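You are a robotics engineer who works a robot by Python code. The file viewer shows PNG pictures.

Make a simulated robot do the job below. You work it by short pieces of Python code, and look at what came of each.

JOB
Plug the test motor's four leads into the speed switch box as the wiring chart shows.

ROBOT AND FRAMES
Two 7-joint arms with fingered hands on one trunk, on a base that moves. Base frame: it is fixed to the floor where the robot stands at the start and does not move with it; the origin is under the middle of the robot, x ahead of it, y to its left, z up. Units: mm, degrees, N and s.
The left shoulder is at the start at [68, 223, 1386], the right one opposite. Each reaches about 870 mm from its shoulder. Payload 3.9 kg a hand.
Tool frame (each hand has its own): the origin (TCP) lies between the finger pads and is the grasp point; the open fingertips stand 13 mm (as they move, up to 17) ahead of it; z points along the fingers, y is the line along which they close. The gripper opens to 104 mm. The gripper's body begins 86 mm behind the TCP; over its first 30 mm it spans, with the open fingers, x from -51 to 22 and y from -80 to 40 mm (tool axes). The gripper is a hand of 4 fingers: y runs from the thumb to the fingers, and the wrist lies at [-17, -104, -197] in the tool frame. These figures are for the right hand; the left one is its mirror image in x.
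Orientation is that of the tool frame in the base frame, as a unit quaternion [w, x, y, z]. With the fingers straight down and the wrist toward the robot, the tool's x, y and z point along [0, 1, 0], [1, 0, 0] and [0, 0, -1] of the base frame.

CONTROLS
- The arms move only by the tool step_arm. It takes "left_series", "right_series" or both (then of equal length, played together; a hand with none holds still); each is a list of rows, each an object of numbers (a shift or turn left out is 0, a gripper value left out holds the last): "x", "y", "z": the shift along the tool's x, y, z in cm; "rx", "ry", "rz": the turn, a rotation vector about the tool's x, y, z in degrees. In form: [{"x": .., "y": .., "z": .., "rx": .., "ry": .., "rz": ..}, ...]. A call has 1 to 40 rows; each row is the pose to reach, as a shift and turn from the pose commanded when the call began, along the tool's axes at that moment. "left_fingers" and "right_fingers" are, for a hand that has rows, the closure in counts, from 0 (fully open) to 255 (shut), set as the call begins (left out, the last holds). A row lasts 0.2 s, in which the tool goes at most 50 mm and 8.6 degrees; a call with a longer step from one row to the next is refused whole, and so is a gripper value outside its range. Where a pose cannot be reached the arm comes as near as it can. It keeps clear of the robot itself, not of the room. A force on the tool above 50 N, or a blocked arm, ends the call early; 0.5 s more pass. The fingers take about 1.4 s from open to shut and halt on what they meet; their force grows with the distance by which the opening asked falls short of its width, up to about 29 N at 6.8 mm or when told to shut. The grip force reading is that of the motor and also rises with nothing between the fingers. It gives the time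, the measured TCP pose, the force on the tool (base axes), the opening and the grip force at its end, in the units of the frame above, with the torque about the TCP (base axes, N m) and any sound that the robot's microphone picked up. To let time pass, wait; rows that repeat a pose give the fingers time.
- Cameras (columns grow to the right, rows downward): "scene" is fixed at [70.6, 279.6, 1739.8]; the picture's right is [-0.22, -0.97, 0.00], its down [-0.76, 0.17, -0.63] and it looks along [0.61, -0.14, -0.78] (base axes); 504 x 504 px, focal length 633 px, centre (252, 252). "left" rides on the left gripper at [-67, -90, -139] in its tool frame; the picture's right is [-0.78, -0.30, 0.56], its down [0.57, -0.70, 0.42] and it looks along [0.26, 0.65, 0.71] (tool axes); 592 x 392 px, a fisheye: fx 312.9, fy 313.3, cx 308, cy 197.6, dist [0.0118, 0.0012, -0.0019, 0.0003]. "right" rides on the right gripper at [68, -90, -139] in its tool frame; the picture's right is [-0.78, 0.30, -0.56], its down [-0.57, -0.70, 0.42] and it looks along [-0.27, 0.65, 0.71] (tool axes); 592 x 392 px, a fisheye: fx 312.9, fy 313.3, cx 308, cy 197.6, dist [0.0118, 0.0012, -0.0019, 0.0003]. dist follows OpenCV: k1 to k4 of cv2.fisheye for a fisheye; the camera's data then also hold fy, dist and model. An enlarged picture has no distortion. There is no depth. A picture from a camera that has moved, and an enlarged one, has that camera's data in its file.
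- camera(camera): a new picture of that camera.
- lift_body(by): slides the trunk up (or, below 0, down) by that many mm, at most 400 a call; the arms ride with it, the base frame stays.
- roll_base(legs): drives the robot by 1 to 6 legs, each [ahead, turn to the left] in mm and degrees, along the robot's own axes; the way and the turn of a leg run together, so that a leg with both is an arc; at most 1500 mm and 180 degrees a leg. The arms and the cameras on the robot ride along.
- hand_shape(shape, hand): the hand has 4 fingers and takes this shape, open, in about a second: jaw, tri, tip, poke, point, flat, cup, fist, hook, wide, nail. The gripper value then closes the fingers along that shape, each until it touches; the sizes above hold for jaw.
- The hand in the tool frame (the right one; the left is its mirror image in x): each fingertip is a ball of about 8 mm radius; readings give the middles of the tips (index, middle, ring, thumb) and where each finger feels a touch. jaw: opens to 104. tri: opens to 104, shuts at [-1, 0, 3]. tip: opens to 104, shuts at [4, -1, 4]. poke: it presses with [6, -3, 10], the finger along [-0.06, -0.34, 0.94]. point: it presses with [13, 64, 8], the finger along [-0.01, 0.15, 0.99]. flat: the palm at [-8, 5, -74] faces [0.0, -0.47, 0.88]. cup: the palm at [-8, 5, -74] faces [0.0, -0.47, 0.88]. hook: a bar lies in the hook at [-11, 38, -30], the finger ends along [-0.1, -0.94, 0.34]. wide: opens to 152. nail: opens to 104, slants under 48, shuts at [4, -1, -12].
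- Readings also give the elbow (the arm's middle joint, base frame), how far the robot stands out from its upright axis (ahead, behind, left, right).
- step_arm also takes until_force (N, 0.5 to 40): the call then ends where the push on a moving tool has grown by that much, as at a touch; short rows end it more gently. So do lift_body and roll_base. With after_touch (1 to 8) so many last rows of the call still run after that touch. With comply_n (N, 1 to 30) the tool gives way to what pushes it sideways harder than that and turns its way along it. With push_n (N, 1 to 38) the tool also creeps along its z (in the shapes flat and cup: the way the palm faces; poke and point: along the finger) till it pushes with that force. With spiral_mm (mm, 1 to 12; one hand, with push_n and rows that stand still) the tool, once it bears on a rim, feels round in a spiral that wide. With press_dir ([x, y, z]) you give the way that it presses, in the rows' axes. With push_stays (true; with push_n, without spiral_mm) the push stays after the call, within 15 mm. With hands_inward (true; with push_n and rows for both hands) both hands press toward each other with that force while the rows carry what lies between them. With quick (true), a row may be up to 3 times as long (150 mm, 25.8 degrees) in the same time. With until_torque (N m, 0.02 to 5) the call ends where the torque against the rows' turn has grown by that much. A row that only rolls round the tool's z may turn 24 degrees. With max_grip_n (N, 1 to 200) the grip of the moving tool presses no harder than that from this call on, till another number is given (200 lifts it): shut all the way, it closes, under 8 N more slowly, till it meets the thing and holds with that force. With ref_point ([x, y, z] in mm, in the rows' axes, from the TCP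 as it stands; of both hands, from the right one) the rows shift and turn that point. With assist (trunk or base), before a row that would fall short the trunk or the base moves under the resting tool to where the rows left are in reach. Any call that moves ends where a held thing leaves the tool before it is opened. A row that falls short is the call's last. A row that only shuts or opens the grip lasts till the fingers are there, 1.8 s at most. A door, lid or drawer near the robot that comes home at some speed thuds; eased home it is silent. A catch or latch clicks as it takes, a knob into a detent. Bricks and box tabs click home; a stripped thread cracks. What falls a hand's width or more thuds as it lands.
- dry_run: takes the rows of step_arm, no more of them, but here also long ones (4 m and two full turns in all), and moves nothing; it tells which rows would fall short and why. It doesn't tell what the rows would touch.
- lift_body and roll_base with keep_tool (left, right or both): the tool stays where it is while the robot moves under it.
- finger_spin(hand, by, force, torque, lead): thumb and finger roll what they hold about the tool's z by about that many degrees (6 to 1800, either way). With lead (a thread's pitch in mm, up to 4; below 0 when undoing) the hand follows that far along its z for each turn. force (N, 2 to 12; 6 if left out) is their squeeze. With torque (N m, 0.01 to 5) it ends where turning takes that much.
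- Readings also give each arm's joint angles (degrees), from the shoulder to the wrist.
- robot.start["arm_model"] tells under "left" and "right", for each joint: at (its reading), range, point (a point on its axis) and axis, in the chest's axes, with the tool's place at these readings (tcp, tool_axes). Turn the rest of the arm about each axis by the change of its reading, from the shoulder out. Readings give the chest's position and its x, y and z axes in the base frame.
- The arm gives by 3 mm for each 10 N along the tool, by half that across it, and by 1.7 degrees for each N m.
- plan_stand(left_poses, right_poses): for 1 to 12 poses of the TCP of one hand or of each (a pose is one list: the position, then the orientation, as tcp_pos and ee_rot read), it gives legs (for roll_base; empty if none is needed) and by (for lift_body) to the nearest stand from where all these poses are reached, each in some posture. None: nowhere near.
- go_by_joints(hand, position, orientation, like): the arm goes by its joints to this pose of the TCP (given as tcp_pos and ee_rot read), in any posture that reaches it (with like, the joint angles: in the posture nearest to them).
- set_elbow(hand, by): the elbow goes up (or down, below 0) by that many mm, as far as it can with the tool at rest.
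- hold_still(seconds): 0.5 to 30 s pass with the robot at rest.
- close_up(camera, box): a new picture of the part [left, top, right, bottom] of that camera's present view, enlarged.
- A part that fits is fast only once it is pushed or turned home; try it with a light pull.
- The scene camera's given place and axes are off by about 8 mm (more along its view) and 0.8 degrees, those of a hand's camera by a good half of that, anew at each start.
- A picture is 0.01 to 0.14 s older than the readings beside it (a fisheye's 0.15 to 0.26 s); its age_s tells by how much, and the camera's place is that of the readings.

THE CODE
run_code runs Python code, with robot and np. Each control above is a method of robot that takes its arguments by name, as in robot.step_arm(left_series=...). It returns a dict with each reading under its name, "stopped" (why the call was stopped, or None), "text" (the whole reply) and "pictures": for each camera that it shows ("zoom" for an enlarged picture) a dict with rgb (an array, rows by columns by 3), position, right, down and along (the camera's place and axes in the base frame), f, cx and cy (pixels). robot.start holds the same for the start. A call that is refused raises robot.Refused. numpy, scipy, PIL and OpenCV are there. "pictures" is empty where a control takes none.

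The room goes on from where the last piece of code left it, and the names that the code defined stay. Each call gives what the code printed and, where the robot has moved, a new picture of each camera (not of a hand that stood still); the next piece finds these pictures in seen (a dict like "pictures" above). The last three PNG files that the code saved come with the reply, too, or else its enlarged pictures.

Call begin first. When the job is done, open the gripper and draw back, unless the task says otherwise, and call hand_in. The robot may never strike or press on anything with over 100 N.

Request:
begin()

```text
The code runs in /workdir/runs/start0.
time_s: 0.0
left_tcp_pos: [430.3, 427.9, 1245.6]
left_ee_rot: [0.0, 0.707, 0.708, 0.0]
left_ft_force: [-0.9, 0.5, 0.8]
left_wrist_torque: [0.0, 0.0, 0.02]
left_finger_gap: 103.7
left_grip_force: 0.1
left_shape: jaw
left_fingertips: [[-11.5, 59.3, 3.7], [11.3, 60.0, 3.3], [35.5, 60.4, -0.5], [-0.3, -60.1, 0.9]]
left_joint angles: [-6.9, 48.7, 32.9, 135.6, 58.4, -97.9, 15.5]
left_elbow: [65.5, 452.8, 1205.9]
right_tcp_pos: [437.1, -19.9, 1185.6]
right_ee_rot: [0.0, 0.706, 0.708, -0.001]
right_ft_force: [0.8, 0.1, -0.3]
right_wrist_torque: [0.03, -0.01, 0.0]
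right_finger_gap: 103.6
right_grip_force: 0.1
right_shape: jaw
right_fingertips: [[12.3, 58.9, 3.4], [-11.0, 60.4, 3.9], [-34.8, 59.3, -0.1], [0.2, -60.1, 0.5]]
right_joint angles: [17.1, -1.0, -42.7, 129.3, -18.1, -115.0, 37.6]
right_elbow: [174.7, -192.0, 1115.2]
trunk travel left (down, up): [-838.0, 101.0]
robot x, y, heading: [-3.2, 3.9, -0.0]
stands out: [515.0, 238.0, 526.0, 289.0]
chest position: [-0.2, 0.8, 1384.9]
chest axes: [[1.0, 0.0, -0.0001], [0.0, 1.0, -0.0002], [0.0001, 0.0002, 1.0]]
at 0 s; pictures: scene, right, left
```

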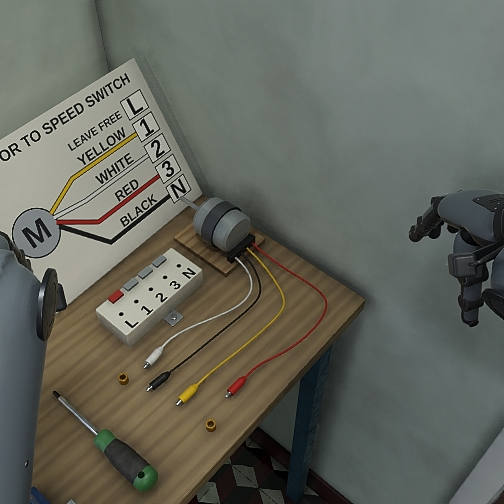

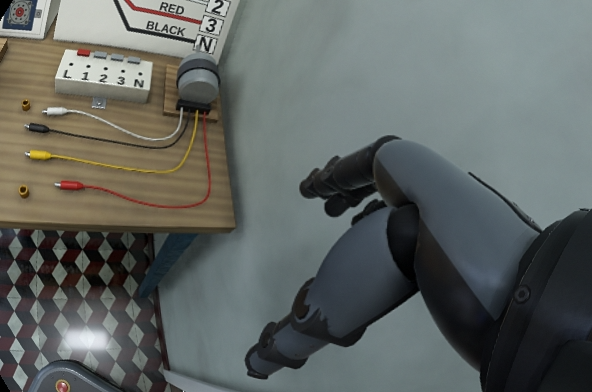

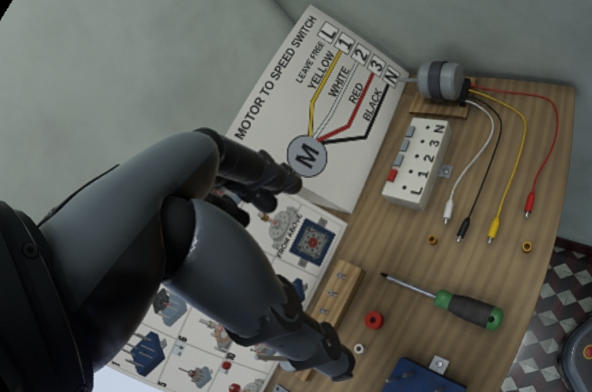

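```python
import numpy as np, cv2
from PIL import Image
s=robot.start
print(s.keys())
for k,v in s['pictures'].items():
    print(k,{a:(b if a!='rgb' else b.shape) for a,b in v.items()})
print(s['arm_model'])
r1=robot.close_up(camera='scene',box=[0,50,220,270])
r2=robot.close_up(camera='scene',box=[85,240,215,370])
r3=robot.close_up(camera='scene',box=[120,325,260,445])
```

```text
dict_keys(['stopped', 'text', 'time_s', 'left_tcp_pos', 'left_ee_rot', 'left_ft_force', 'left_wrist_torque', 'left_finger_gap', 'left_grip_force', 'left_shape', 'left_fingertips', 'left_joint angles', 'left_elbow', 'right_tcp_pos', 'right_ee_rot', 'right_ft_force', 'right_wrist_torque', 'right_finger_gap', 'right_grip_force', 'right_shape', 'right_fingertips', 'right_joint angles', 'right_elbow', 'trunk travel left (down, up)', 'robot x, y, heading', 'stands out', 'chest position', 'chest axes', 'pictures', 'arm_model'])
scene {'position': array([  70.6,  279.6, 1739.8]), 'right': array([-0.2237, -0.9747,  0.    ]), 'down': array([-0.7596,  0.1743, -0.6266]), 'along': array([ 0.6107, -0.1401, -0.7794]), 'f': 632.9, 'cx': 252.0, 'cy': 252.0, 'age_s': 0.077, 'rgb': (504, 504, 3)}
right {'position': array([ 347.3,   47.6, 1324.1]), 'right': array([ 0.2957, -0.7762,  0.5567]), 'down': array([-0.7019, -0.5719, -0.4245]), 'along': array([ 0.648 , -0.2652, -0.714 ]), 'f': 312.9, 'cx': 308.0, 'cy': 197.6, 'fy': 313.3, 'dist': array([ 0.0118,  0.0012, -0.0019,  0.0003]), 'model': 'fisheye', 'age_s': 0.212, 'rgb': (392, 592, 3)}
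left {'position': array([ 340.9,  360.3, 1384.3]), 'right': array([-0.2961, -0.7756, -0.5575]), 'down': array([-0.7018,  0.5726, -0.4238]), 'along': array([ 0.648 ,  0.2657, -0.7138]), 'f': 312.9, 'cx': 308.0, 'cy': 197.6, 'fy': 313.3, 'dist': array([ 0.0118,  0.0012, -0.0019,  0.0003]), 'model': 'fisheye', 'age_s': 0.18, 'rgb': (392, 592, 3)}
{'left': {'at': [-6.88, 48.71, 32.85, 135.61, 58.4, -97.86, 15.45], 'range': [[-66.0, 170.0], [-23.0, 147.0], [-147.0, 147.0], [2.0, 144.0], [-164.0, 164.0], [-115.0, 115.0], [-172.0, 172.0]], 'point': [[69.8, 153.3, 0.1], [67.4, 222.8, 0.3], [58.5, 287.8, -56.5], [63.7, 451.1, -179.6], [154.3, 446.2, -112.1], [325.0, 444.4, 56.3], [358.1, 444.4, 12.4]], 'axis': [[0.0, -0.9553, -0.2957], [0.9928, 0.0354, -0.1143], [0.102, -0.7496, 0.6539], [0.4861, -0.536, -0.6903], [-0.6801, 0.264, -0.6839], [-0.2128, -0.9638, -0.1605], [-0.6019, 0.0, 0.7985]], 'slides': [False, False, False, False, False, False, False], 'tcp': [429.4, 427.6, -140.2], 'tool_axes': [[0.0001, 1.0, 0.0001], [1.0, -0.0001, 0.0002], [0.0002, 0.0001, -1.0]]}, 'right': {'at': [17.05, -1.01, -42.69, 129.32, -18.11, -115.03, 37.58], 'range': [[-66.0, 170.0], [-23.0, 147.0], [-147.0, 147.0], [2.0, 144.0], [-164.0, 164.0], [-115.0, 115.0], [-172.0, 172.0]], 'point': [[69.8, -153.8, 0.1], [75.9, -223.0, 0.9], [100.0, -220.4, -82.4], [175.5, -192.3, -270.4], [228.8, -117.4, -204.6], [332.7, -38.1, -3.5], [365.8, -38.1, -47.5]], 'axis': [[0.0, -0.9554, 0.2954], [-0.956, -0.0866, -0.2803], [0.2787, 0.0301, -0.9599], [0.7155, -0.6732, 0.1867], [0.3189, 0.5525, 0.7701], [0.4869, -0.7926, 0.367], [0.6019, 0.0, -0.7986]], 'slides': [False, False, False, False, False, False, False], 'tcp': [437.2, -21.3, -200.1], 'tool_axes': [[0.0001, 1.0, 0.0001], [1.0, -0.0001, 0.0001], [0.0001, 0.0001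, -1.0]]}}
at 0 s; pictures: 002_zoom.png, 003_zoom.png, 004_zoom.png
```

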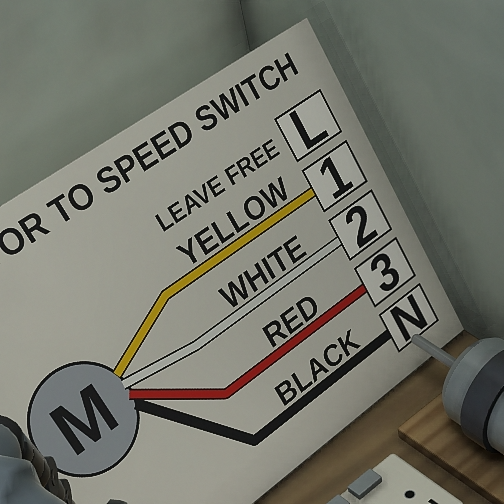

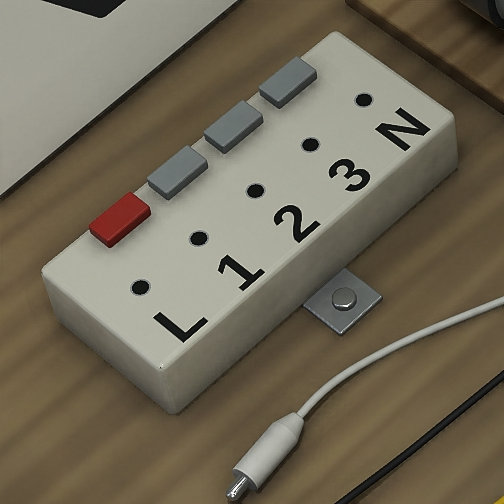

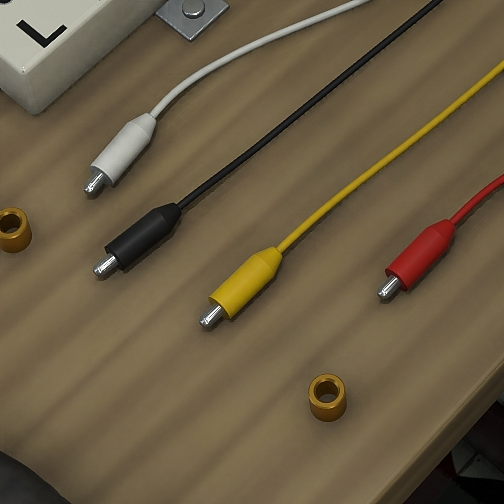

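```python
Z={}
Z['s_box']=r2['pictures']['zoom']; Z['s_pl']=r3['pictures']['zoom']
def info(p): return {a:(np.round(b,4).tolist() if isinstance(b,np.ndarray) and a!='rgb' else (b.shape if a=='rgb' else b)) for a,b in p.items()}
Z['r_box']=robot.close_up(camera='right',box=[40,30,170,120])['pictures']['zoom']
Z['r_pl']=robot.close_up(camera='right',box=[0,90,150,210])['pictures']['zoom']
Z['l_all']=robot.close_up(camera='left',box=[380,110,550,270])['pictures']['zoom']
for k in Z: print(k,info(Z[k]))
```

```text
s_box {'position': [70.6, 279.6, 1739.8], 'right': [-0.2237, -0.9747, 0.0], 'down': [-0.7596, 0.1743, -0.6266], 'along': [0.6107, -0.1401, -0.7794], 'f': 2453.6, 'cx': 647.4, 'cy': 46.5, 'age_s': 0.077, 'rgb': (504, 504, 3)}
s_pl {'position': [70.6, 279.6, 1739.8], 'right': [-0.2237, -0.9747, 0.0], 'down': [-0.7596, 0.1743, -0.6266], 'along': [0.6107, -0.1401, -0.7794], 'f': 2278.3, 'cx': 475.2, 'cy': -226.8, 'age_s': 0.077, 'rgb': (504, 504, 3)}
r_box {'position': [347.3, 47.6, 1324.1], 'right': [0.2957, -0.7762, 0.5567], 'down': [-0.7019, -0.5719, -0.4245], 'along': [0.648, -0.2652, -0.714], 'f': 709.0, 'cx': 932.9, 'cy': 683.0, 'age_s': 0.212, 'rgb': (592, 592, 3)}
r_pl {'position': [347.3, 47.6, 1324.1], 'right': [0.2957, -0.7762, 0.5567], 'down': [-0.7019, -0.5719, -0.4245], 'along': [0.648, -0.2652, -0.714], 'f': 579.4, 'cx': 911.0, 'cy': 437.6, 'age_s': 0.212, 'rgb': (592, 592, 3)}
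l_all {'position': [340.9, 360.3, 1384.3], 'right': [-0.2961, -0.7756, -0.5575], 'down': [-0.7018, 0.5726, -0.4238], 'along': [0.648, 0.2657, -0.7138], 'f': 773.5, 'cx': -181.3, 'cy': 321.4, 'age_s': 0.18, 'rgb': (592, 592, 3)}
at 0 s; pictures: 005_zoom.png, 006_zoom.png, 007_zoom.png
```

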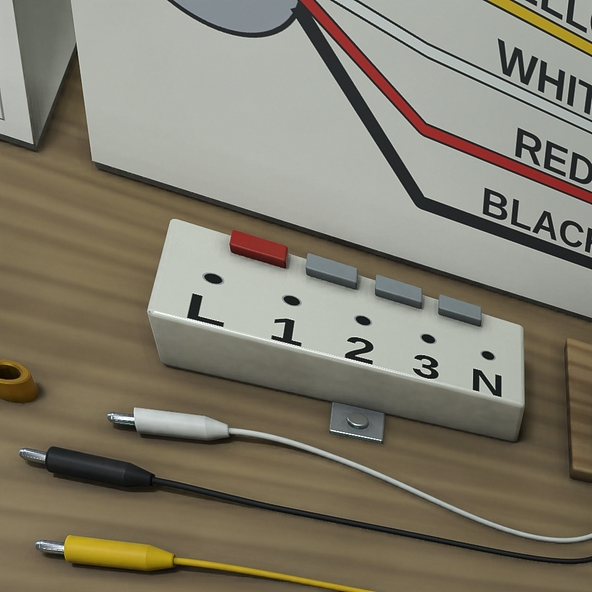

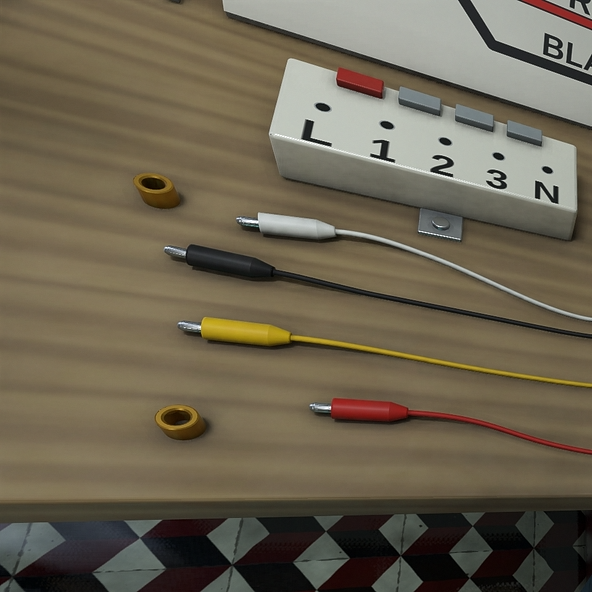

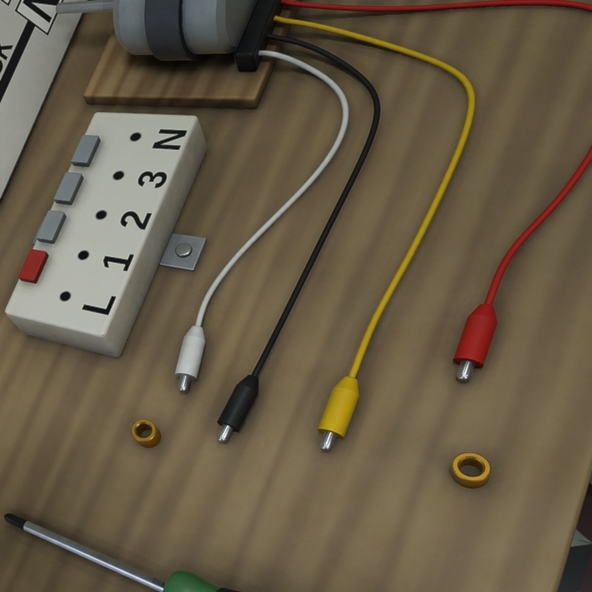

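```python
from scipy.spatial.transform import Rotation as Rot
np.set_printoptions(precision=2,suppress=True,linewidth=150)
def ray(p,u,v):
    if p.get('model')=='fisheye':
        K=np.array([[p['f'],0,p['cx']],[0,p['fy'],p['cy']],[0,0,1]])
        x,y=cv2.fisheye.undistortPoints(np.array([[[u,v]]],float),K,np.array(p['dist'],float))[0,0]
    else:
        x=(u-p['cx'])/p['f']; y=(v-p['cy'])/p['f']
    d=x*p['right']+y*p['down']+p['along']
    return np.array(p['position'],float),d/np.linalg.norm(d)
def proj(p,X):
    d=np.array(X,float)-p['position']; c=np.array([d@p['right'],d@p['down'],d@p['along']])
    if p.get('model')=='fisheye':
        r=np.hypot(c[0],c[1]); th=np.arctan2(r,c[2]); k=p['dist']
        td=th*(1+k[0]*th**2+k[1]*th**4+k[2]*th**6+k[3]*th**8)
        return np.array([p['cx']+p['f']*td*c[0]/r,p['cy']+p['fy']*td*c[1]/r])
    return np.array([p['cx']+p['f']*c[0]/c[2],p['cy']+p['f']*c[1]/c[2]])
def tri(obs):
    A=np.zeros((3,3));b=np.zeros(3);rs=[ray(*o) for o in obs]
    for o,d in rs:
        M=np.eye(3)-np.outer(d,d);A+=M;b+=M@o
    X=np.linalg.solve(A,b)
    return X,np.array([np.linalg.norm(np.cross(X-o,d)) for o,d in rs])
def onz(p,u,v,z):
    o,d=ray(p,u,v); return o+d*(z-o[2])/d[2]
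soc={'L':[(140.5,287.5),(213,278.5),(65,296)],'1':[(199,238),(291.5,300.5),(83,255)],'2':[(255.5,190.5),(362.5,320.5),(101,214.5)],'3':[(310,144.5),(428.5,339),(118.5,175.5)],'N':[(364,99.5),(488,355),(135.5,136.5)],
'c1':[(162,368),(148,311),(104,341)],'c2':[(42,270),(171,219),(6,311)],'bolt':[(344,297),(357,420),(183,250)]}
for k,v in soc.items():
    print(k,*tri([(Z['s_box'],*v[0]),(Z['r_box'],*v[1]),(Z['l_all'],*v[2])]), tri([(Z['r_box'],*v[1]),(Z['l_all'],*v[2])])[0])
pl={'wt':[(88,191),(237,221),(184,389)],'wb':[(153,116),(335,232),(198,327)],'kt':[(98,274),(165,251),(223,440)],'kb':[(178,208),(274,272),(254,377)],'yt':[(204,324),(179,326),(326,448)],'yb':[(279,251),(291,338),(353,378)],'rt':[(382,296),(310,408),(462,379)],'rb':[(451,223),(409,413),(489,305)],'ring1':[(327,389),(177,415),(471,467)],'ring2':[(10,221),(153,182),(144,431)]}
for k,v in pl.items():
    print(k,*tri([(Z['s_pl'],*v[0]),(Z['r_pl'],*v[1]),(Z['l_all'],*v[2])]), tri([(Z['r_pl'],*v[1]),(Z['l_all'],*v[2])])[0])
```

```text
L [623.06 357.33 946.14] [4.33 2.63 5.71] [626.21 360.5  943.68]
1 [641.21 332.98 945.92] [4.49 2.93 5.98] [644.5  336.07 943.45]
2 [659.   308.53 946.04] [4.52 3.27 6.3 ] [662.35 311.39 943.76]
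3 [677.56 284.24 945.15] [4.57 3.28 6.35] [680.99 286.88 943.03]
N [695.19 259.76 945.78] [4.9  3.47 6.75] [698.92 262.37 943.65]
c1 [584.93 353.84 944.12] [4.52 1.35 4.3 ] [587.58 357.61 940.73]
c2 [639.79 393.64 945.51] [4.03 2.84 5.72] [643.23 397.15 942.57]
bolt [622.2  281.64 914.4 ] [4.42 3.2  5.87] [624.73 284.16 912.57]
wt [541.64 335.25 917.21] [3.43 2.67 4.99] [543.24 337.17 916.29]
wb [570.44 305.8  916.78] [4.15 3.04 5.5 ] [572.48 308.31 915.11]
kt [504.73 335.88 916.77] [3.63 2.28 4.73] [506.18 337.73 916.24]
kb [526.78 301.21 916.18] [3.83 2.37 4.83] [528.33 303.13 915.58]
yt [474.28 298.2  916.91] [3.52 2.37 4.59] [475.46 299.75 917.02]
yb [498.22 264.68 917.43] [3.67 2.49 4.72] [499.46 266.33 917.46]
rt [470.92 228.82 916.37] [4.   2.95 5.25] [472.09 230.5  917.02]
rb [495.33 195.2  917.33] [3.66 2.83 5.11] [496.4  196.61 918.29]
ring1 [434.17 256.92 924.41] [3.69 1.95 3.8 ] [435.24 258.46 925.1 ]
ring2 [531.22 367.18 923.42] [3.63 1.74 4.1 ] [532.99 369.86 921.48]
at 0 s; pictures: none, as the robot has not moved
```

```python
sc=s['pictures']['scene']
EX=np.array([0.804,0.595,0]);EX/=np.linalg.norm(EX);EY=np.array([-EX[1],EX[0],0]);EZ=np.array([0,0,1.])
TB=np.array([EX,EY,EZ])
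for n,(u,v) in {'corner':(365,299),'edge':(172,500),'backcorner':(203,197),'clampW':(241,257),'clampR':(254,246)}.items():
    X=onz(sc,u,v,911); print(n,X,TB@X)
for n,(u,v) in {'floorwall':(282,447),'floorwall2':(318,480),'leg':(296,503)}.items():
    X=onz(sc,u,v,0); print(n,X,TB@X)
r=robot.hand_shape(shape='tip',hand='right'); print(r['text'])
r=robot.hand_shape(shape='nail',hand='left'); print(r['left_fingertips'])
```

```text
corner [586.74 -22.63 911.  ] [ 458.17 -367.22  911.  ]
edge [346.61 321.17 911.  ] [469.67  51.97 911.  ]
backcorner [864.05 188.39 911.  ] [ 806.61 -362.57  911.  ]
clampW [713.68 150.92 911.  ] [ 663.44 -303.23  911.  ]
clampR [731.95 124.4  911.  ] [ 662.37 -335.42  911.  ]
floorwall [725.51  42.37   0.  ] [ 608.38 -397.52    0.  ]
floorwall2 [613.64 -30.15   0.  ] [ 475.32 -389.27    0.  ]
leg [568.05  44.78   0.  ] [ 483.25 -301.92    0.  ]
time_s: 0.9
left_tcp_pos: [430.2, 427.9, 1245.6]
left_ee_rot: [0.0, 0.707, 0.708, 0.0]
left_ft_force: [-0.3, 0.3, 0.3]
left_wrist_torque: [-0.02, -0.02, 0.01]
left_finger_gap: 103.7
left_grip_force: 0.1
left_shape: jaw
left_fingertips: [[-11.5, 59.3, 3.7], [11.3, 60.0, 3.3], [35.5, 60.4, -0.5], [-0.3, -60.1, 0.9]]
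left_joint angles: [-6.9, 48.7, 32.9, 135.6, 58.4, -97.9, 15.5]
left_elbow: [65.5, 452.8, 1205.9]
right_tcp_pos: [437.0, -19.9, 1185.7]
right_ee_rot: [0.0, 0.706, 0.708, -0.001]
right_ft_force: [0.4, -0.5, -1.0]
right_wrist_torque: [0.02, -0.01, -0.01]
right_finger_gap: 98.1
right_grip_force: 0.0
right_shape: tip
right_fingertips: [[12.4, 58.3, 3.3], [-10.9, -2.6, -41.2], [-30.3, -8.1, -51.5], [0.2, -60.1, 0.5]]
right_joint angles: [17.1, -1.0, -42.7, 129.3, -18.1, -115.0, 37.6]
right_elbow: [174.7, -192.0, 1115.2]
trunk travel left (down, up): [-838.0, 101.0]
robot x, y, heading: [-3.2, 3.9, -0.0]
stands out: [507.0, 238.0, 526.0, 289.0]
chest position: [-0.3, 0.8, 1384.9]
chest axes: [[1.0, 0.0, -0.0001], [0.0, 1.0, -0.0002], [0.0001, 0.0002, 1.0]]
[[-11.5, 58.0, 3.1], [10.9, -3.2, -40.8], [29.4, -6.7, -49.2], [-0.3, -60.1, 0.9]]
at 2 s; pictures: scene, right, left
```

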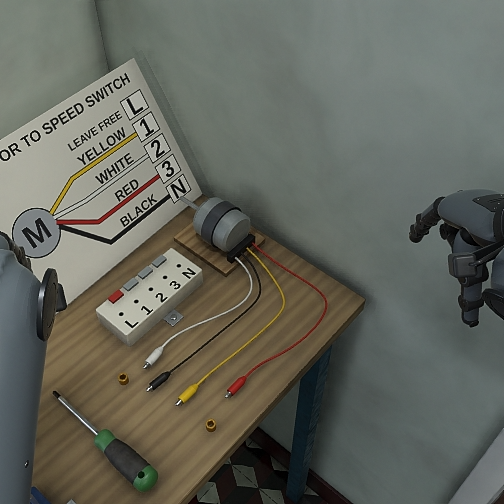

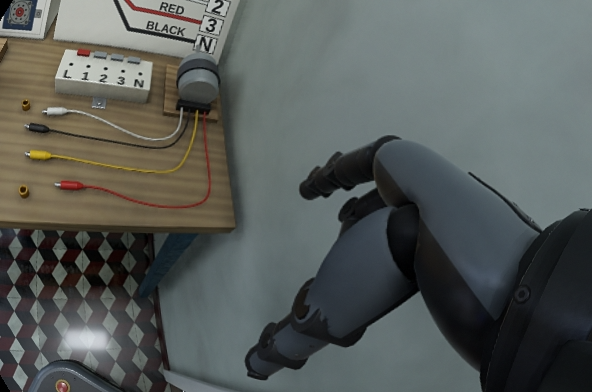

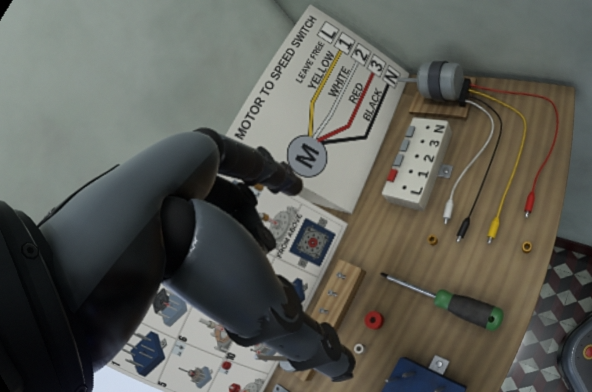

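```python
from scipy.optimize import least_squares
ST={'r':r}
def q2R(q): return Rot.from_quat([q[1],q[2],q[3],q[0]]).as_matrix()
def R2q(R):
    q=Rot.from_matrix(R).as_quat(); return [float(q[3]),float(q[0]),float(q[1]),float(q[2])]
def upd(r):
    if 'left_tcp_pos' in r: ST['r']=r
    return r
def pose(h,r=None):
    r=r or ST['r']; return np.array(r[h+'_tcp_pos'],float),q2R(r[h+'_ee_rot'])
AM=s['arm_model']
def fk(h,q,r=None):
    r=r or ST['r']; m=AM[h]; C=np.array(r['chest axes']).T; c=np.array(r['chest position'])
    R=np.eye(3);t=np.zeros(3);pts=[]
    for i in range(7):
        p=np.array(m['point'][i]);a=np.array(m['axis'][i]);a=a/np.linalg.norm(a)
        pts.append(R@p+t)
        Ri=Rot.from_rotvec(a*np.radians(q[i]-m['at'][i])).as_matrix()
        t=t+R@(p-Ri@p);R=R@Ri
    tcp=R@np.array(m['tcp'])+t; A=R@np.array(m['tool_axes']).T
    return C@tcp+c,C@A,np.array([C@p+c for p in pts])
def ik(h,p,R,q0,r=None,w=0.02):
    lo,hi=np.array(AM[h]['range']).T
    def f(q):
        a,A,_=fk(h,q,r)
        return np.r_[a-p,Rot.from_matrix(A@R.T).as_rotvec()*300,w*(q-q0)]
    o=least_squares(f,np.clip(q0,lo+2.1,hi-2.1),bounds=(lo+2,hi-2))
    return o.x,np.linalg.norm(o.fun[:6])
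def Rz(a): return Rot.from_euler('z',a,degrees=True).as_matrix()
def Ry(a): return Rot.from_euler('y',a,degrees=True).as_matrix()
def Rx(a): return Rot.from_euler('x',a,degrees=True).as_matrix()
R0=np.array([[0,1,0],[1,0,0],[0,0,-1.]]).T
def ori(yaw,tilt,roll=0): return Rz(yaw)@R0@Ry(tilt)@Rx(roll)   # tilt>0: z leans toward +x(tool)
print(fk('right',s['right_joint angles']))
rng=np.random.default_rng(0)
def fake(x,y,hd,dz=0):
    return {'chest axes':Rz(hd).T.tolist(),'chest position':[x,y,1385+dz]}
def best(h,p,R,rr,n=6):
    out=[]
    for i in range(n):
        q0=np.array([20,25,0,100,0,-40,0.])+(rng.normal(size=7)*np.array([20,15,30,20,80,50,80]) if i else 0)
        q,e=ik(h,p,R,q0,rr)
        if e<2: out.append(q)
    return out
for name,rr in {'now':fake(0,0,0),'B':fake(*(TB.T@[100,100,0])[:2],36.5)}.items():
    for h,p,R,lab in [('right',[556,320,919],ori(36.5,30),'pickW'),('right',[483,212,919],ori(36.5,30),'pickR'),('right',[659,308,965],ori(36.5,-60),'ins y=X'),('right',[659,308,965],ori(81.5,-60),'ins 45'),('right',[659,308,965],ori(126.5,-60),'ins 90'),('left',[556,320,919],ori(36.5,48),'pickW'),('left',[659,308,965],ori(36.5,-42),'ins')]:
        o=best(h,np.array(p,float),R,rr,4)
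        print(name,h,lab,len(o))
        for q in o[:2]: print('    ',q.round(),TB@fk(h,q,rr)[2][3])
```

```text
(array([ 437.09,  -20.32, 1184.96]), array([[-0.,  1.,  0.],
       [ 1.,  0.,  0.],
       [ 0.,  0., -1.]]), array([[  69.5 , -153.  , 1385.01],
       [  75.62, -222.2 , 1385.82],
       [  99.78, -219.62, 1302.54],
       [ 175.41, -191.55, 1114.59],
       [ 228.65, -116.59, 1180.37],
       [ 332.43,  -37.14, 1381.47],
       [ 365.57,  -37.13, 1337.5 ]]))
now right pickW 0
now right pickR 4
     [ 17. -18. -29.  68.  22. -53.   3.] [  66.4  -189.91 1132.49]
     [ 16. -21. -26.  68.  19. -54.  -0.] [  68.65 -178.25 1135.63]
now right ins y=X 0
now right ins 45 0
now right ins 90 0
now left pickW 3
     [ 26.   7. -24.  53. -38. -92.  49.] [ 320.59   52.53 1136.98]
     [ 26.   9. -27.  54. -34. -93.  50.] [ 326.83   57.35 1138.68]
now left ins 4
     [ 13.   1.  17.  84.  17. -46.  31.] [ 270.45   86.13 1109.92]
     [  9.  16.   0.  85.  21. -40.  50.] [ 294.94  153.03 1114.42]
B right pickW 4
     [ -3.   8.  -6. 100.  32. -56.  10.] [ 183.59 -162.27 1097.42]
     [  6. -21.  21.  98.  17. -69. -16.] [ 223.21  -28.47 1115.21]
B right pickR 4
     [-26.  17.  -5. 119.  40. -52.   7.] [  62.84 -199.89 1124.47]
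     [-24.  42. -19. 119.  39. -34.  31.] [  81.01 -306.5  1176.36]
B right ins y=X 4
     [ 22.   9. -35.  64. -48. -78.  28.] [ 307.32 -140.82 1127.03]
     [ 39.  28. -72.  71. -12. -90.  47.] [ 373.58 -211.67 1189.4 ]
B right ins 45 4
     [ -0.  18. -25.  89. -41. -30.  -6.] [ 195.77 -201.48 1106.32]
     [  6.  32. -37.  89. -41. -36.  12.] [ 222.82 -259.71 1133.63]
B right ins 90 3
     [ 13.  55. -47.  84. -15.  15.  -9.] [ 246.64 -344.93 1212.18]
     [ 76. -19. 122.  86.  -6. -92. 170.] [ 427.69    1.46 1284.03]
B left pickW 0
B left ins 4
     [ 35. -21. -29.  45.  -3. -28.  62.] [ 327.18  188.81 1175.1 ]
     [ 35. -19. -34.  45.  -1. -28.  67.] [ 332.38  197.12 1173.67]
at 2 s; pictures: none, as the robot has not moved
```

```python
def rows_to(h,targets,step=25,rstep=6,start=None):
    p0,Rs=start if start is not None else pose(h)
    rows=[];pa,Ra=p0,Rs
    for (pb,Rb) in targets:
        pb=np.array(pb,float)
        rv=Rot.from_matrix(Ra.T@Rb).as_rotvec()
        n=int(max(1,np.ceil(np.linalg.norm(pb-pa)/step-1e-6),np.ceil(np.degrees(np.linalg.norm(rv))/rstep-1e-6)))
        for i in range(1,n+1):
            p=pa+(pb-pa)*i/n;R=Ra@Rot.from_rotvec(rv*i/n).as_matrix()
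            d=Rs.T@(p-p0)/10;w=np.degrees(Rot.from_matrix(Rs.T@R).as_rotvec())
            rows.append(dict(x=float(d[0]),y=float(d[1]),z=float(d[2]),rx=float(w[0]),ry=float(w[1]),rz=float(w[2])))
        pa,Ra=pb,Rb
    return rows
def brief(r,h):
    p,R=pose(h,r)
    print(h,'stop:',r['stopped'],'| p',p,"T",TB@p,'F',r[h+'_ft_force'],'gap',r[h+'_finger_gap'],'grip',r[h+'_grip_force'],'\n   q',r[h+'_joint angles'],'elbowT',TB@np.array(r[h+'_elbow']))
def move(h,targets,fingers=None,step=25,rstep=6,hold=0,quiet=False,**kw):
    rows=rows_to(h,targets,step,rstep); rows+= [rows[-1]]*hold
    a={h+'_series':rows}
    if fingers is not None: a[h+'_fingers']=int(fingers)
    r=upd(robot.step_arm(**a,**kw))
    if not quiet:
        brief(r,h)
        p,R=pose(h); print('   err',p-np.array(targets[-1][0]),np.degrees(Rot.from_matrix(R@targets[-1][1].T).as_rotvec()))
    return r
def dry(h,targets,step=45,rstep=8):
    r=robot.dry_run(**{h+'_series':rows_to(h,targets,step,rstep)}); print(r['text'])
def grip(h,c,n=2,**kw):
    r=upd(robot.step_arm(**{h+'_series':[dict(x=0,y=0,z=0)]*n,h+'_fingers':int(c)},**kw))
    print(h,'c',c,'gap',r[h+'_finger_gap'],'grip',r[h+'_grip_force'],'tips',r[h+'_fingertips'],'F',r[h+'_ft_force'],r['stopped']); return r
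for c in (180,200,215,230,255): grip('right',c)
for c in (180,215,255): grip('left',c)
r=upd(robot.roll_base(legs=[[0,36.5]])); print(r['text'])
```

```text
right c 180 gap 30.7 grip 0.1 tips [[9.1, 22.3, 3.4], [-11.6, -4.1, -46.0], [-30.0, -6.6, -54.1], [0.0, -22.8, 3.4]] F [0.5, 0.6, 0.6] None
right c 200 gap 21.9 grip 0.1 tips [[8.4, 18.4, 4.2], [-11.6, -4.1, -46.0], [-30.0, -6.6, -54.1], [0.1, -18.6, 2.1]] F [0.4, -0.3, 0.8] None
right c 215 gap 16.0 grip 0.0 tips [[8.0, 15.6, 4.0], [-11.6, -4.1, -46.0], [-30.0, -6.6, -54.1], [0.6, -17.4, 3.3]] F [-1.0, -0.2, 0.4] None
right c 230 gap 10.3 grip 0.1 tips [[6.8, 7.8, 3.5], [-11.0, -4.7, -46.9], [-29.9, -6.9, -54.8], [0.2, -10.4, 2.2]] F [1.4, 1.2, 1.0] None
right c 255 gap 0.0 grip 29.0 tips [[6.1, -6.7, -0.4], [-11.1, -2.8, -49.1], [-30.0, -7.5, -56.8], [-4.0, 4.4, -1.3]] F [0.4, 0.2, -0.1] None
left c 180 gap 31.2 grip 0.0 tips [[-9.3, 22.3, -11.7], [11.0, -3.9, -45.5], [30.1, -7.0, -53.1], [0.0, -23.2, -12.5]] F [0.0, -0.6, -1.1] None
left c 215 gap 14.3 grip 0.0 tips [[-9.4, 14.6, -11.9], [10.8, -2.5, -46.0], [30.1, -7.0, -53.1], [-1.5, -16.8, -13.0]] F [-0.5, 0.6, -0.9] None
left c 255 gap 0.1 grip 29.2 tips [[-7.1, -0.6, -13.6], [11.6, -3.5, -48.6], [29.6, -6.5, -58.0], [1.9, -3.3, -15.4]] F [0.1, -0.1, 0.1] None
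time_s: 16.0
left_tcp_pos: [83.9, 600.8, 1245.9]
left_ee_rot: [0.0, 0.445, 0.896, 0.0]
left_ft_force: [0.2, -0.5, 0.0]
left_wrist_torque: [-0.01, 0.0, -0.04]
left_finger_gap: 0.1
left_grip_force: 29.3
left_shape: nail
left_fingertips: [[-6.8, 3.0, -12.4], [11.0, -4.0, -49.8], [30.2, -6.8, -57.3], [1.5, -4.6, -12.5]]
left_joint angles: [-6.9, 48.7, 32.9, 135.6, 58.4, -97.9, 15.4]
left_elbow: [-221.4, 400.4, 1206.5]
right_tcp_pos: [361.5, 246.8, 1185.8]
right_ee_rot: [0.0, 0.445, 0.896, 0.0]
right_ft_force: [-0.2, 0.4, 0.1]
right_wrist_torque: [-0.03, -0.01, -0.02]
right_finger_gap: 0.0
right_grip_force: 28.8
right_shape: tip
right_fingertips: [[5.8, -11.2, -3.5], [-11.0, 1.2, -53.1], [-29.9, -4.7, -65.0], [-4.1, 8.5, -2.8]]
right_joint angles: [17.0, -1.0, -42.7, 129.4, -18.1, -115.1, 37.5]
right_elbow: [253.4, -47.3, 1110.3]
trunk travel left (down, up): [-838.0, 102.0]
robot x, y, heading: [0.9, 0.4, 37.3]
stands out: [480.0, 235.0, 526.0, 289.0]
chest position: [-0.3, 0.8, 1384.9]
chest axes: [[0.7978, 0.6029, -0.0001], [-0.6029, 0.7978, -0.0001], [0.0001, 0.0002, 1.0]]
at 16 s; pictures: scene, right, left
```

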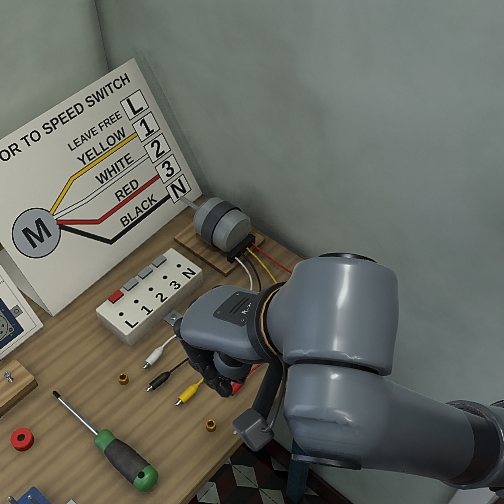

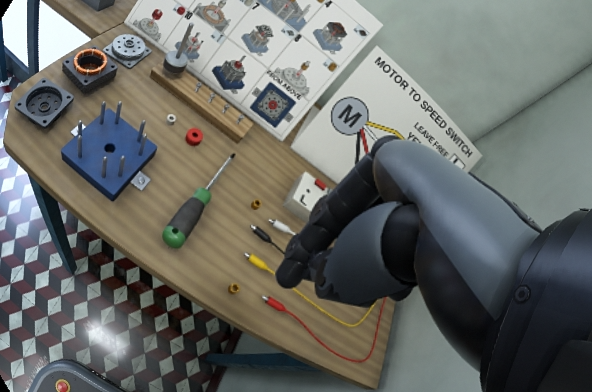

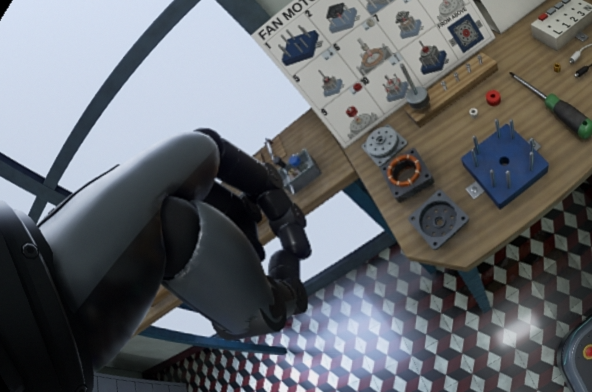

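```python
grip('right',150); grip('left',150)
r=upd(robot.roll_base(legs=[[0,35],[110,0],[0,-36]])); print(r['robot x, y, heading'],r['stopped'],r['chest position']); print(TB@np.array(r['chest position']))
grip('right',220); grip('left',200)
brief(ST['r'],'right');brief(ST['r'],'left')
```

```text
right c 150 gap 40.1 grip 0.0 tips [[9.1, 28.7, 4.0], [-11.6, -2.5, -45.5], [-30.3, -7.1, -54.4], [-0.4, -29.7, 3.0]] F [0.9, 0.1, 0.1] None
left c 150 gap 42.9 grip 0.1 tips [[-10.0, 28.0, -12.2], [11.1, -4.0, -46.1], [29.8, -6.7, -54.1], [-0.2, -29.4, -12.0]] F [-0.5, -0.3, 0.1] None
[32.7, 102.9, 35.8] None [34.4, 103.2, 1384.6]
[  89.04   62.49 1384.6 ]
right c 220 gap 13.1 grip 0.1 tips [[8.5, 13.9, 3.9], [-11.6, -2.5, -45.5], [-30.3, -7.1, -54.4], [0.1, -15.7, 2.9]] F [0.4, 0.5, 0.4] None
left c 200 gap 21.5 grip 0.1 tips [[-9.1, 15.6, -13.0], [11.1, -4.0, -46.1], [29.8, -6.7, -54.1], [-1.3, -19.1, -13.9]] F [0.2, 0.4, -0.2] None
right stop: None | p [ 400.6  341.9 1186.4] T [ 525.4    36.52 1186.4 ] F [-0.7, 0.1, 0.1] gap 13.5 grip 0.1 
   q [17.0, -1.0, -42.7, 129.3, -18.2, -115.1, 37.5] elbowT [ 261.66 -127.21 1115.2 ]
left stop: None | p [ 131.6  700.6 1244.7] T [ 522.55  484.87 1244.7 ] F [0.2, 0.4, -0.2] gap 21.5 grip 0.1 
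   q [-6.9, 48.7, 32.9, 135.6, 58.4, -97.9, 15.4] elbowT [ 160.92  513.64 1208.  ]
at 29 s; pictures: scene, right, left
```

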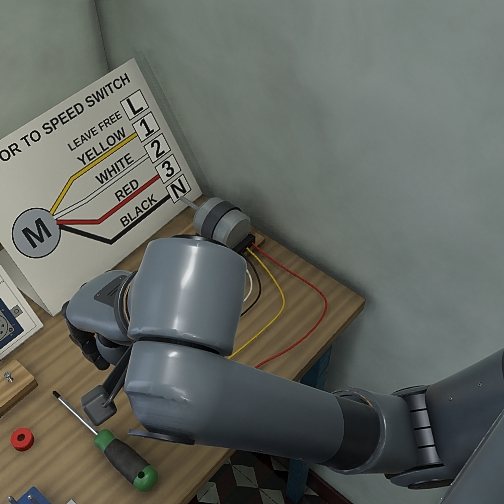

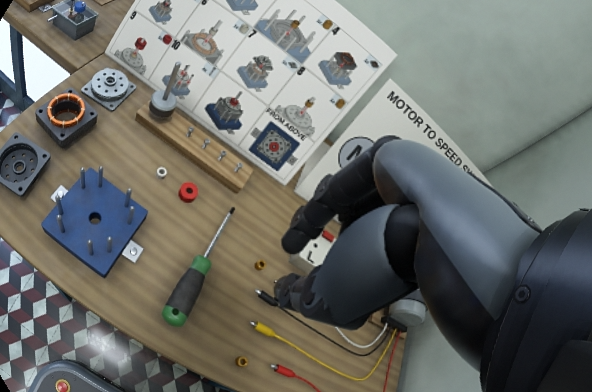

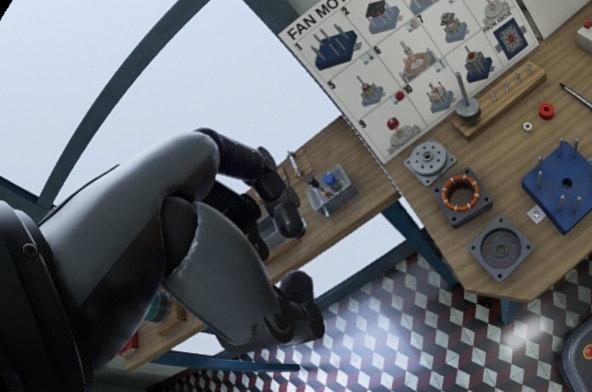

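```python
def T(x,y,z): return TB.T@np.array([x,y,z],float)
YAW=np.degrees(np.arctan2(EX[1],EX[0]))
VIEWS=[]
def snap(cam):
    p=robot.camera(camera=cam)['pictures'][cam]; 
    if cam!='scene': p['tool']=pose(cam)
    p['cam']=cam
    return p
def zoom(cam,X,half=40):
    p=snap(cam); u,v=proj(p,X); H,W=p['rgb'].shape[:2]
    u=min(max(u,half),W-half);v=min(max(v,half),H-half)
    z=robot.close_up(camera=cam,box=[int(u-half),int(v-half),int(u+half),int(v+half)])['pictures']['zoom']
    z['cam']=cam
    if cam!='scene': z['tool']=pose(cam)
    return z
tr=[(T(560,-90,1060),ori(YAW,30))]
dry('right',tr)
tl=[(T(540,200,1100),ori(YAW-30,0))]
dry('left',tl)
```

```text
every row is in reach
right fingertips at the last pose, as now bent (base frame): [[510.0, 277.0, 1060.0], [521.0, 233.0, 1093.0], [530.0, 214.0, 1091.0], [491.0, 253.0, 1056.0]]
every row is in reach
left fingertips at the last pose, as now bent (base frame): [[331.0, 475.0, 1113.0], [309.0, 493.0, 1146.0], [304.0, 511.0, 1154.0], [296.0, 479.0, 1114.0]]
at 29 s; pictures: scene
```

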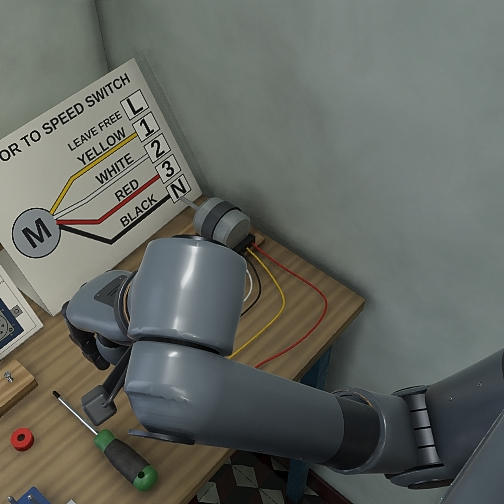

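```python
move('right',tr); move('left',tl)
z1=zoom('left',pose('right')[0]+[0,0,30],70)
z2=zoom('scene',pose('right')[0]+[0,0,30],70)
```

```text
right stop: None | p [ 505.6  262.3 1058.9] T [ 562.45  -89.92 1058.9 ] F [-0.2, -0.1, -0.2] gap 13.5 grip 0.1 
   q [-10.4, 12.8, -10.1, 130.4, 26.8, -73.5, 26.1] elbowT [ 130.11 -222.43 1100.  ]
   err [ 1.92  1.52 -1.1 ] [0.09 0.18 0.23]
left stop: None | p [ 316.3  481.  1098.5] T [ 540.38  198.48 1098.5 ] F [0.6, -0.9, 0.0] gap 22.2 grip 0.0 
   q [-0.4, 25.8, -21.1, 138.3, 22.3, -88.3, 9.1] elbowT [ 188.46  401.07 1121.3 ]
   err [ 1.21 -0.99 -1.5 ] [ 0.22  0.42 -0.18]
at 34 s; pictures: scene, right, left, 033_zoom.png, 035_zoom.png
```

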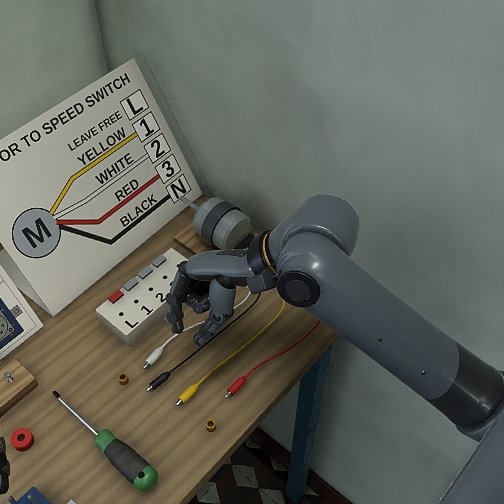

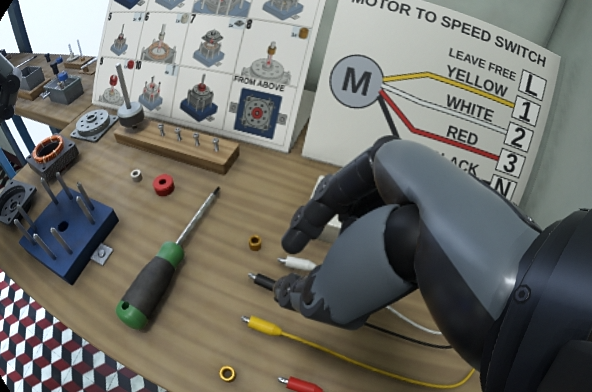

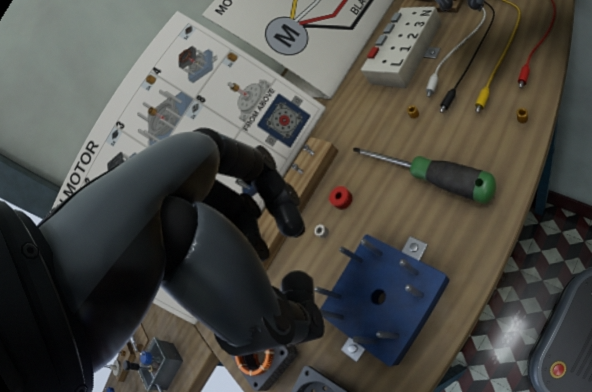

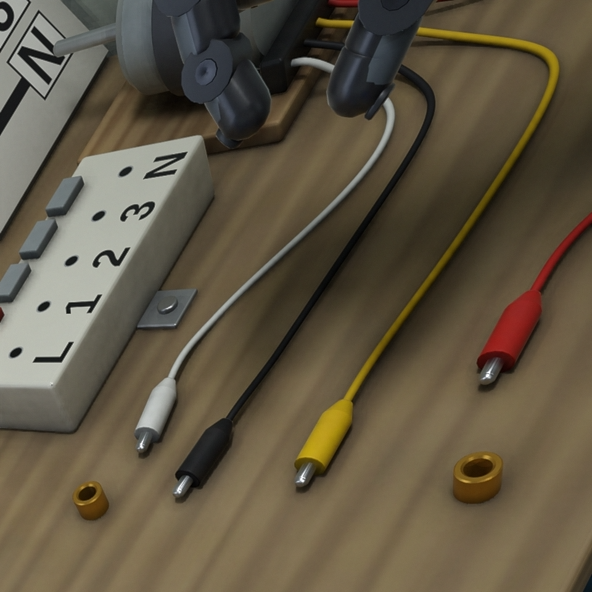

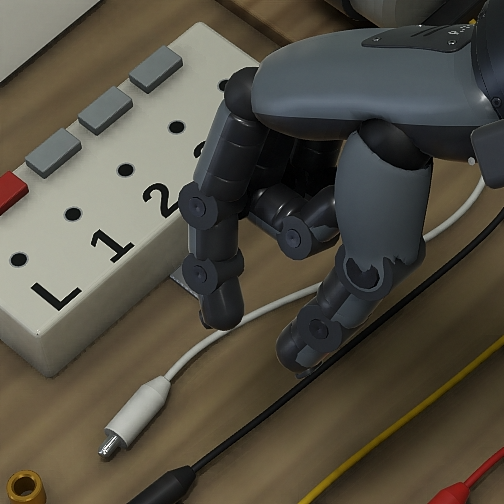

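```python
LM={'L':[623,357.3,946],'1':[641.2,333,946],'2':[659,308.5,946],'3':[677.5,284.2,946],'N':[695.2,259.8,946],
'ring1':[434.2,257,918],'ring2':[531.2,367.2,918],'Y':[488,279,917],'R':[485,210,917]}
LM={k:np.array(v,float) for k,v in LM.items()}
def mask_for(k,rgb):
    hsv=cv2.cvtColor(rgb,cv2.COLOR_RGB2HSV).astype(int);H,S,V=hsv[...,0],hsv[...,1],hsv[...,2]
    if k=='Y': return (H>18)&(H<34)&(S>185)&(V>55)
    if k=='R': return ((H<7)|(H>172))&(S>150)&(V>40)
    if k.startswith('ring'): return (H>10)&(H<26)&(S>175)&(V>25)
def find(k,z,X,tol=9):
    uv=proj(z,X); sc_=z['f']/((X-z['position'])@z['along']); rgb=z['rgb']
    if k in 'L123N':
        g=cv2.GaussianBlur(cv2.cvtColor(rgb,cv2.COLOR_RGB2GRAY),(0,0),1.0)
        u,v=uv.astype(int);w=int(10*sc_)
        pt=g[max(v-w,0):v+w,max(u-w,0):u+w]
        if pt.size==0: return None
        m=(g<np.percentile(pt,75)*0.55).astype(np.uint8); amin,amax=5,45
    else:
        m=mask_for(k,rgb).astype(np.uint8)
        ks=int((5 if k in 'YR' else 1.2)*sc_)|1
        m=cv2.morphologyEx(m,cv2.MORPH_CLOSE,np.ones((5,5),np.uint8))
        m=cv2.morphologyEx(m,cv2.MORPH_OPEN,cv2.getStructuringElement(cv2.MORPH_ELLIPSE,(ks,ks))); amin,amax=90,700
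    cs,_=cv2.findContours(m,cv2.RETR_EXTERNAL,cv2.CHAIN_APPROX_NONE);b=None
    for c in cs:
        hl=cv2.convexHull(c);M=cv2.moments(hl)
        if M['m00']<1: continue
        a=M['m00']/sc_**2;cen=np.array([M['m10'],M['m01']])/M['m00'];d=np.linalg.norm(cen-uv)/sc_
        sol=cv2.contourArea(c)/M['m00']
        if amin<a<amax and d<tol and (sol>0.88 or k.startswith('ring')) and (b is None or d<b[0]): b=(d,cen,a)
    return None if b is None else b[1]
OBS=[]
def observe(cam,keys=None,save=True):
    p=snap(cam);H,W=p['rgb'].shape[:2];tiles=[];got=[]
    for k in (keys or LM):
        X=LM[k];u,v=proj(p,X);half=42 if cam=='scene' else 45
        if not(15<u<W-15 and 15<v<H-15): continue
        u=min(max(u,half),W-half);v=min(max(v,half),H-half)
        z=robot.close_up(camera=cam,box=[int(u-half),int(v-half),int(u+half),int(v+half)])['pictures']['zoom']
        c=find(k,z,X,14 if k not in 'L123N' else 10)
        if c is None: continue
        o={a:b for a,b in z.items() if a!='rgb'};o.update(cam=cam,k=k,uv=c,tool=p.get('tool'),view=len(VIEWS))
        OBS.append(o);got.append(k)
        im=z['rgb'].copy();cv2.drawMarker(im,tuple(int(round(t)) for t in c),(0,255,0),cv2.MARKER_CROSS,12,1)
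        t=cv2.getRectSubPix(im,(160,160),tuple(map(float,c)));cv2.putText(t,k,(2,14),0,0.5,(0,255,255),1);tiles.append(cv2.resize(t,(110,110),interpolation=cv2.INTER_AREA))
    VIEWS.append(cam);print(cam,got)
    while len(tiles)<9: tiles.append(np.zeros((110,110,3),np.uint8))
    return np.hstack(tiles)
rowsI=[observe(c) for c in ('scene','left','right')]
Image.fromarray(np.vstack(rowsI)).save('lm.png')
```

```text
scene ['L', '1', '2', '3', 'ring1', 'ring2', 'Y', 'R']
left ['L', '1', '2', '3', 'N', 'ring1', 'ring2', 'Y', 'R']
right ['ring2']
at 34 s; pictures: lm.png
```

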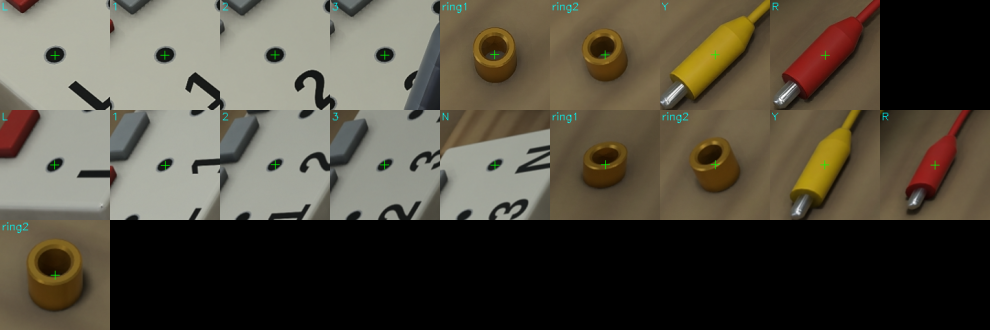

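```python
rowsI=[]
for p,R in [(T(540,-170,1090),ori(YAW,10)),(T(560,-200,1080),ori(YAW,-10)),(T(520,-160,1130),ori(YAW-25,0)),(T(600,-190,1090),ori(YAW-10,-25))]:
    r=move('right',[(p,R)],hold=1)
    rowsI.append(observe('right'))
    if (TB@np.array(r['right_elbow']))[1]<-290: break
rowsI.append(observe('scene'))
Image.fromarray(np.vstack(rowsI)).save('lm.png')
```

```text
right stop: None | p [ 532.1  182.7 1091.3] T [ 536.4  -169.67 1091.3 ] F [-0.4, 0.0, 0.4] gap 13.5 grip 0.1 
   q [-10.7, 22.2, -8.3, 139.0, 18.2, -84.3, 24.6] elbowT [ 126.77 -267.61 1116.  ]
   err [-3.09 -1.88  1.3 ] [ 0.24 -0.22 -0.12]
right ['L', '1', '2', '3', 'ring1', 'ring2', 'R']
right stop: None | p [ 570.6  172.4 1078.6] T [ 561.22 -200.85 1078.6 ] F [0.7, 1.1, -0.1] gap 13.5 grip 0.2 
   q [-3.9, 28.9, -17.5, 132.1, 2.7, -87.7, 24.6] elbowT [ 162.25 -294.99 1129.8 ]
   err [ 1.49  0.04 -1.4 ] [-0.19  0.07 -0.11]
right ['L', '1', '2', '3', 'N', 'ring1', 'ring2', 'R']
scene ['L', '1', '2', '3', 'N', 'ring1', 'ring2', 'Y', 'R']
at 36 s; pictures: scene, right, lm.png
```

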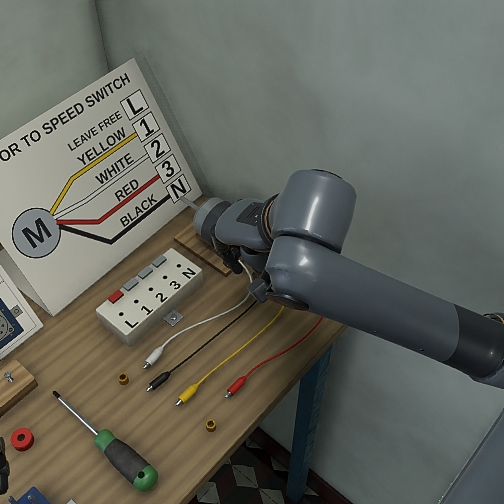

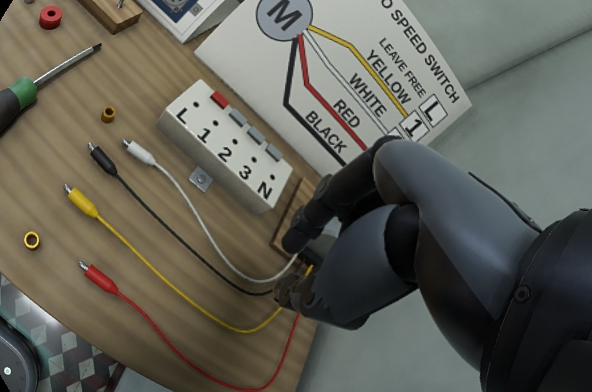

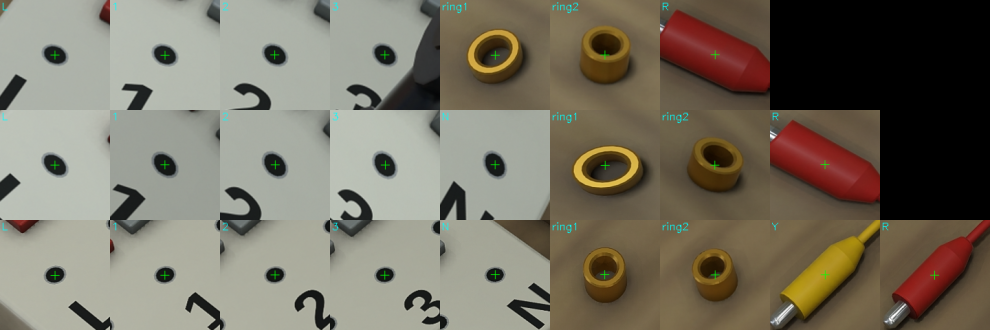

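```python
rowsI=[]
for p,R in [(T(600,-130,1120),ori(YAW-25,-5)),(T(620,-130,1080),ori(YAW-15,-35)),(T(660,-140,1050),ori(YAW,-50))]:
    r=move('right',[(p,R)],hold=1)
    rowsI.append(observe('right'))
    if (TB@np.array(r['right_elbow']))[1]<-300: break
Image.fromarray(np.vstack(rowsI)).save('lm.png')
```

```text
right stop: None | p [ 559.3  251.3 1119.2] T [ 599.07 -130.71 1119.2 ] F [0.0, 1.1, -0.4] gap 13.5 grip 0.0 
   q [13.8, 14.8, -26.0, 121.0, -13.3, -107.0, 47.0] elbowT [ 253.14 -218.06 1118.6 ]
   err [-0.33 -1.12 -0.8 ] [0.02 0.11 0.35]
right ['L', '1', '2', '3', 'N', 'ring2', 'Y']
right stop: None | p [ 577.4  265.  1079.5] T [ 621.77 -130.46 1079.5 ] F [0.4, -0.5, 0.3] gap 13.5 grip 0.1 
   q [24.6, 19.6, -42.1, 102.2, -19.3, -110.6, 39.0] elbowT [ 305.93 -228.77 1144.8 ]
   err [ 1.7   0.68 -0.5 ] [ 0.07 -0.03 -0.2 ]
right ['L', '1', '2', '3', 'N', 'ring2', 'Y', 'R']
right stop: None | p [ 612.3  281.8 1051.3] T [ 659.81 -137.72 1051.3 ] F [-0.7, 0.0, 0.9] gap 13.5 grip 0.2 
   q [28.3, 24.5, -51.7, 93.4, -21.8, -99.6, 31.5] elbowT [ 318.47 -247.63 1156.8 ]
   err [-1.5   1.72  1.3 ] [-0.08 -0.1  -0.18]
right ['1', '2', '3', 'N', 'ring2']
at 41 s; pictures: scene, right, lm.png
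```

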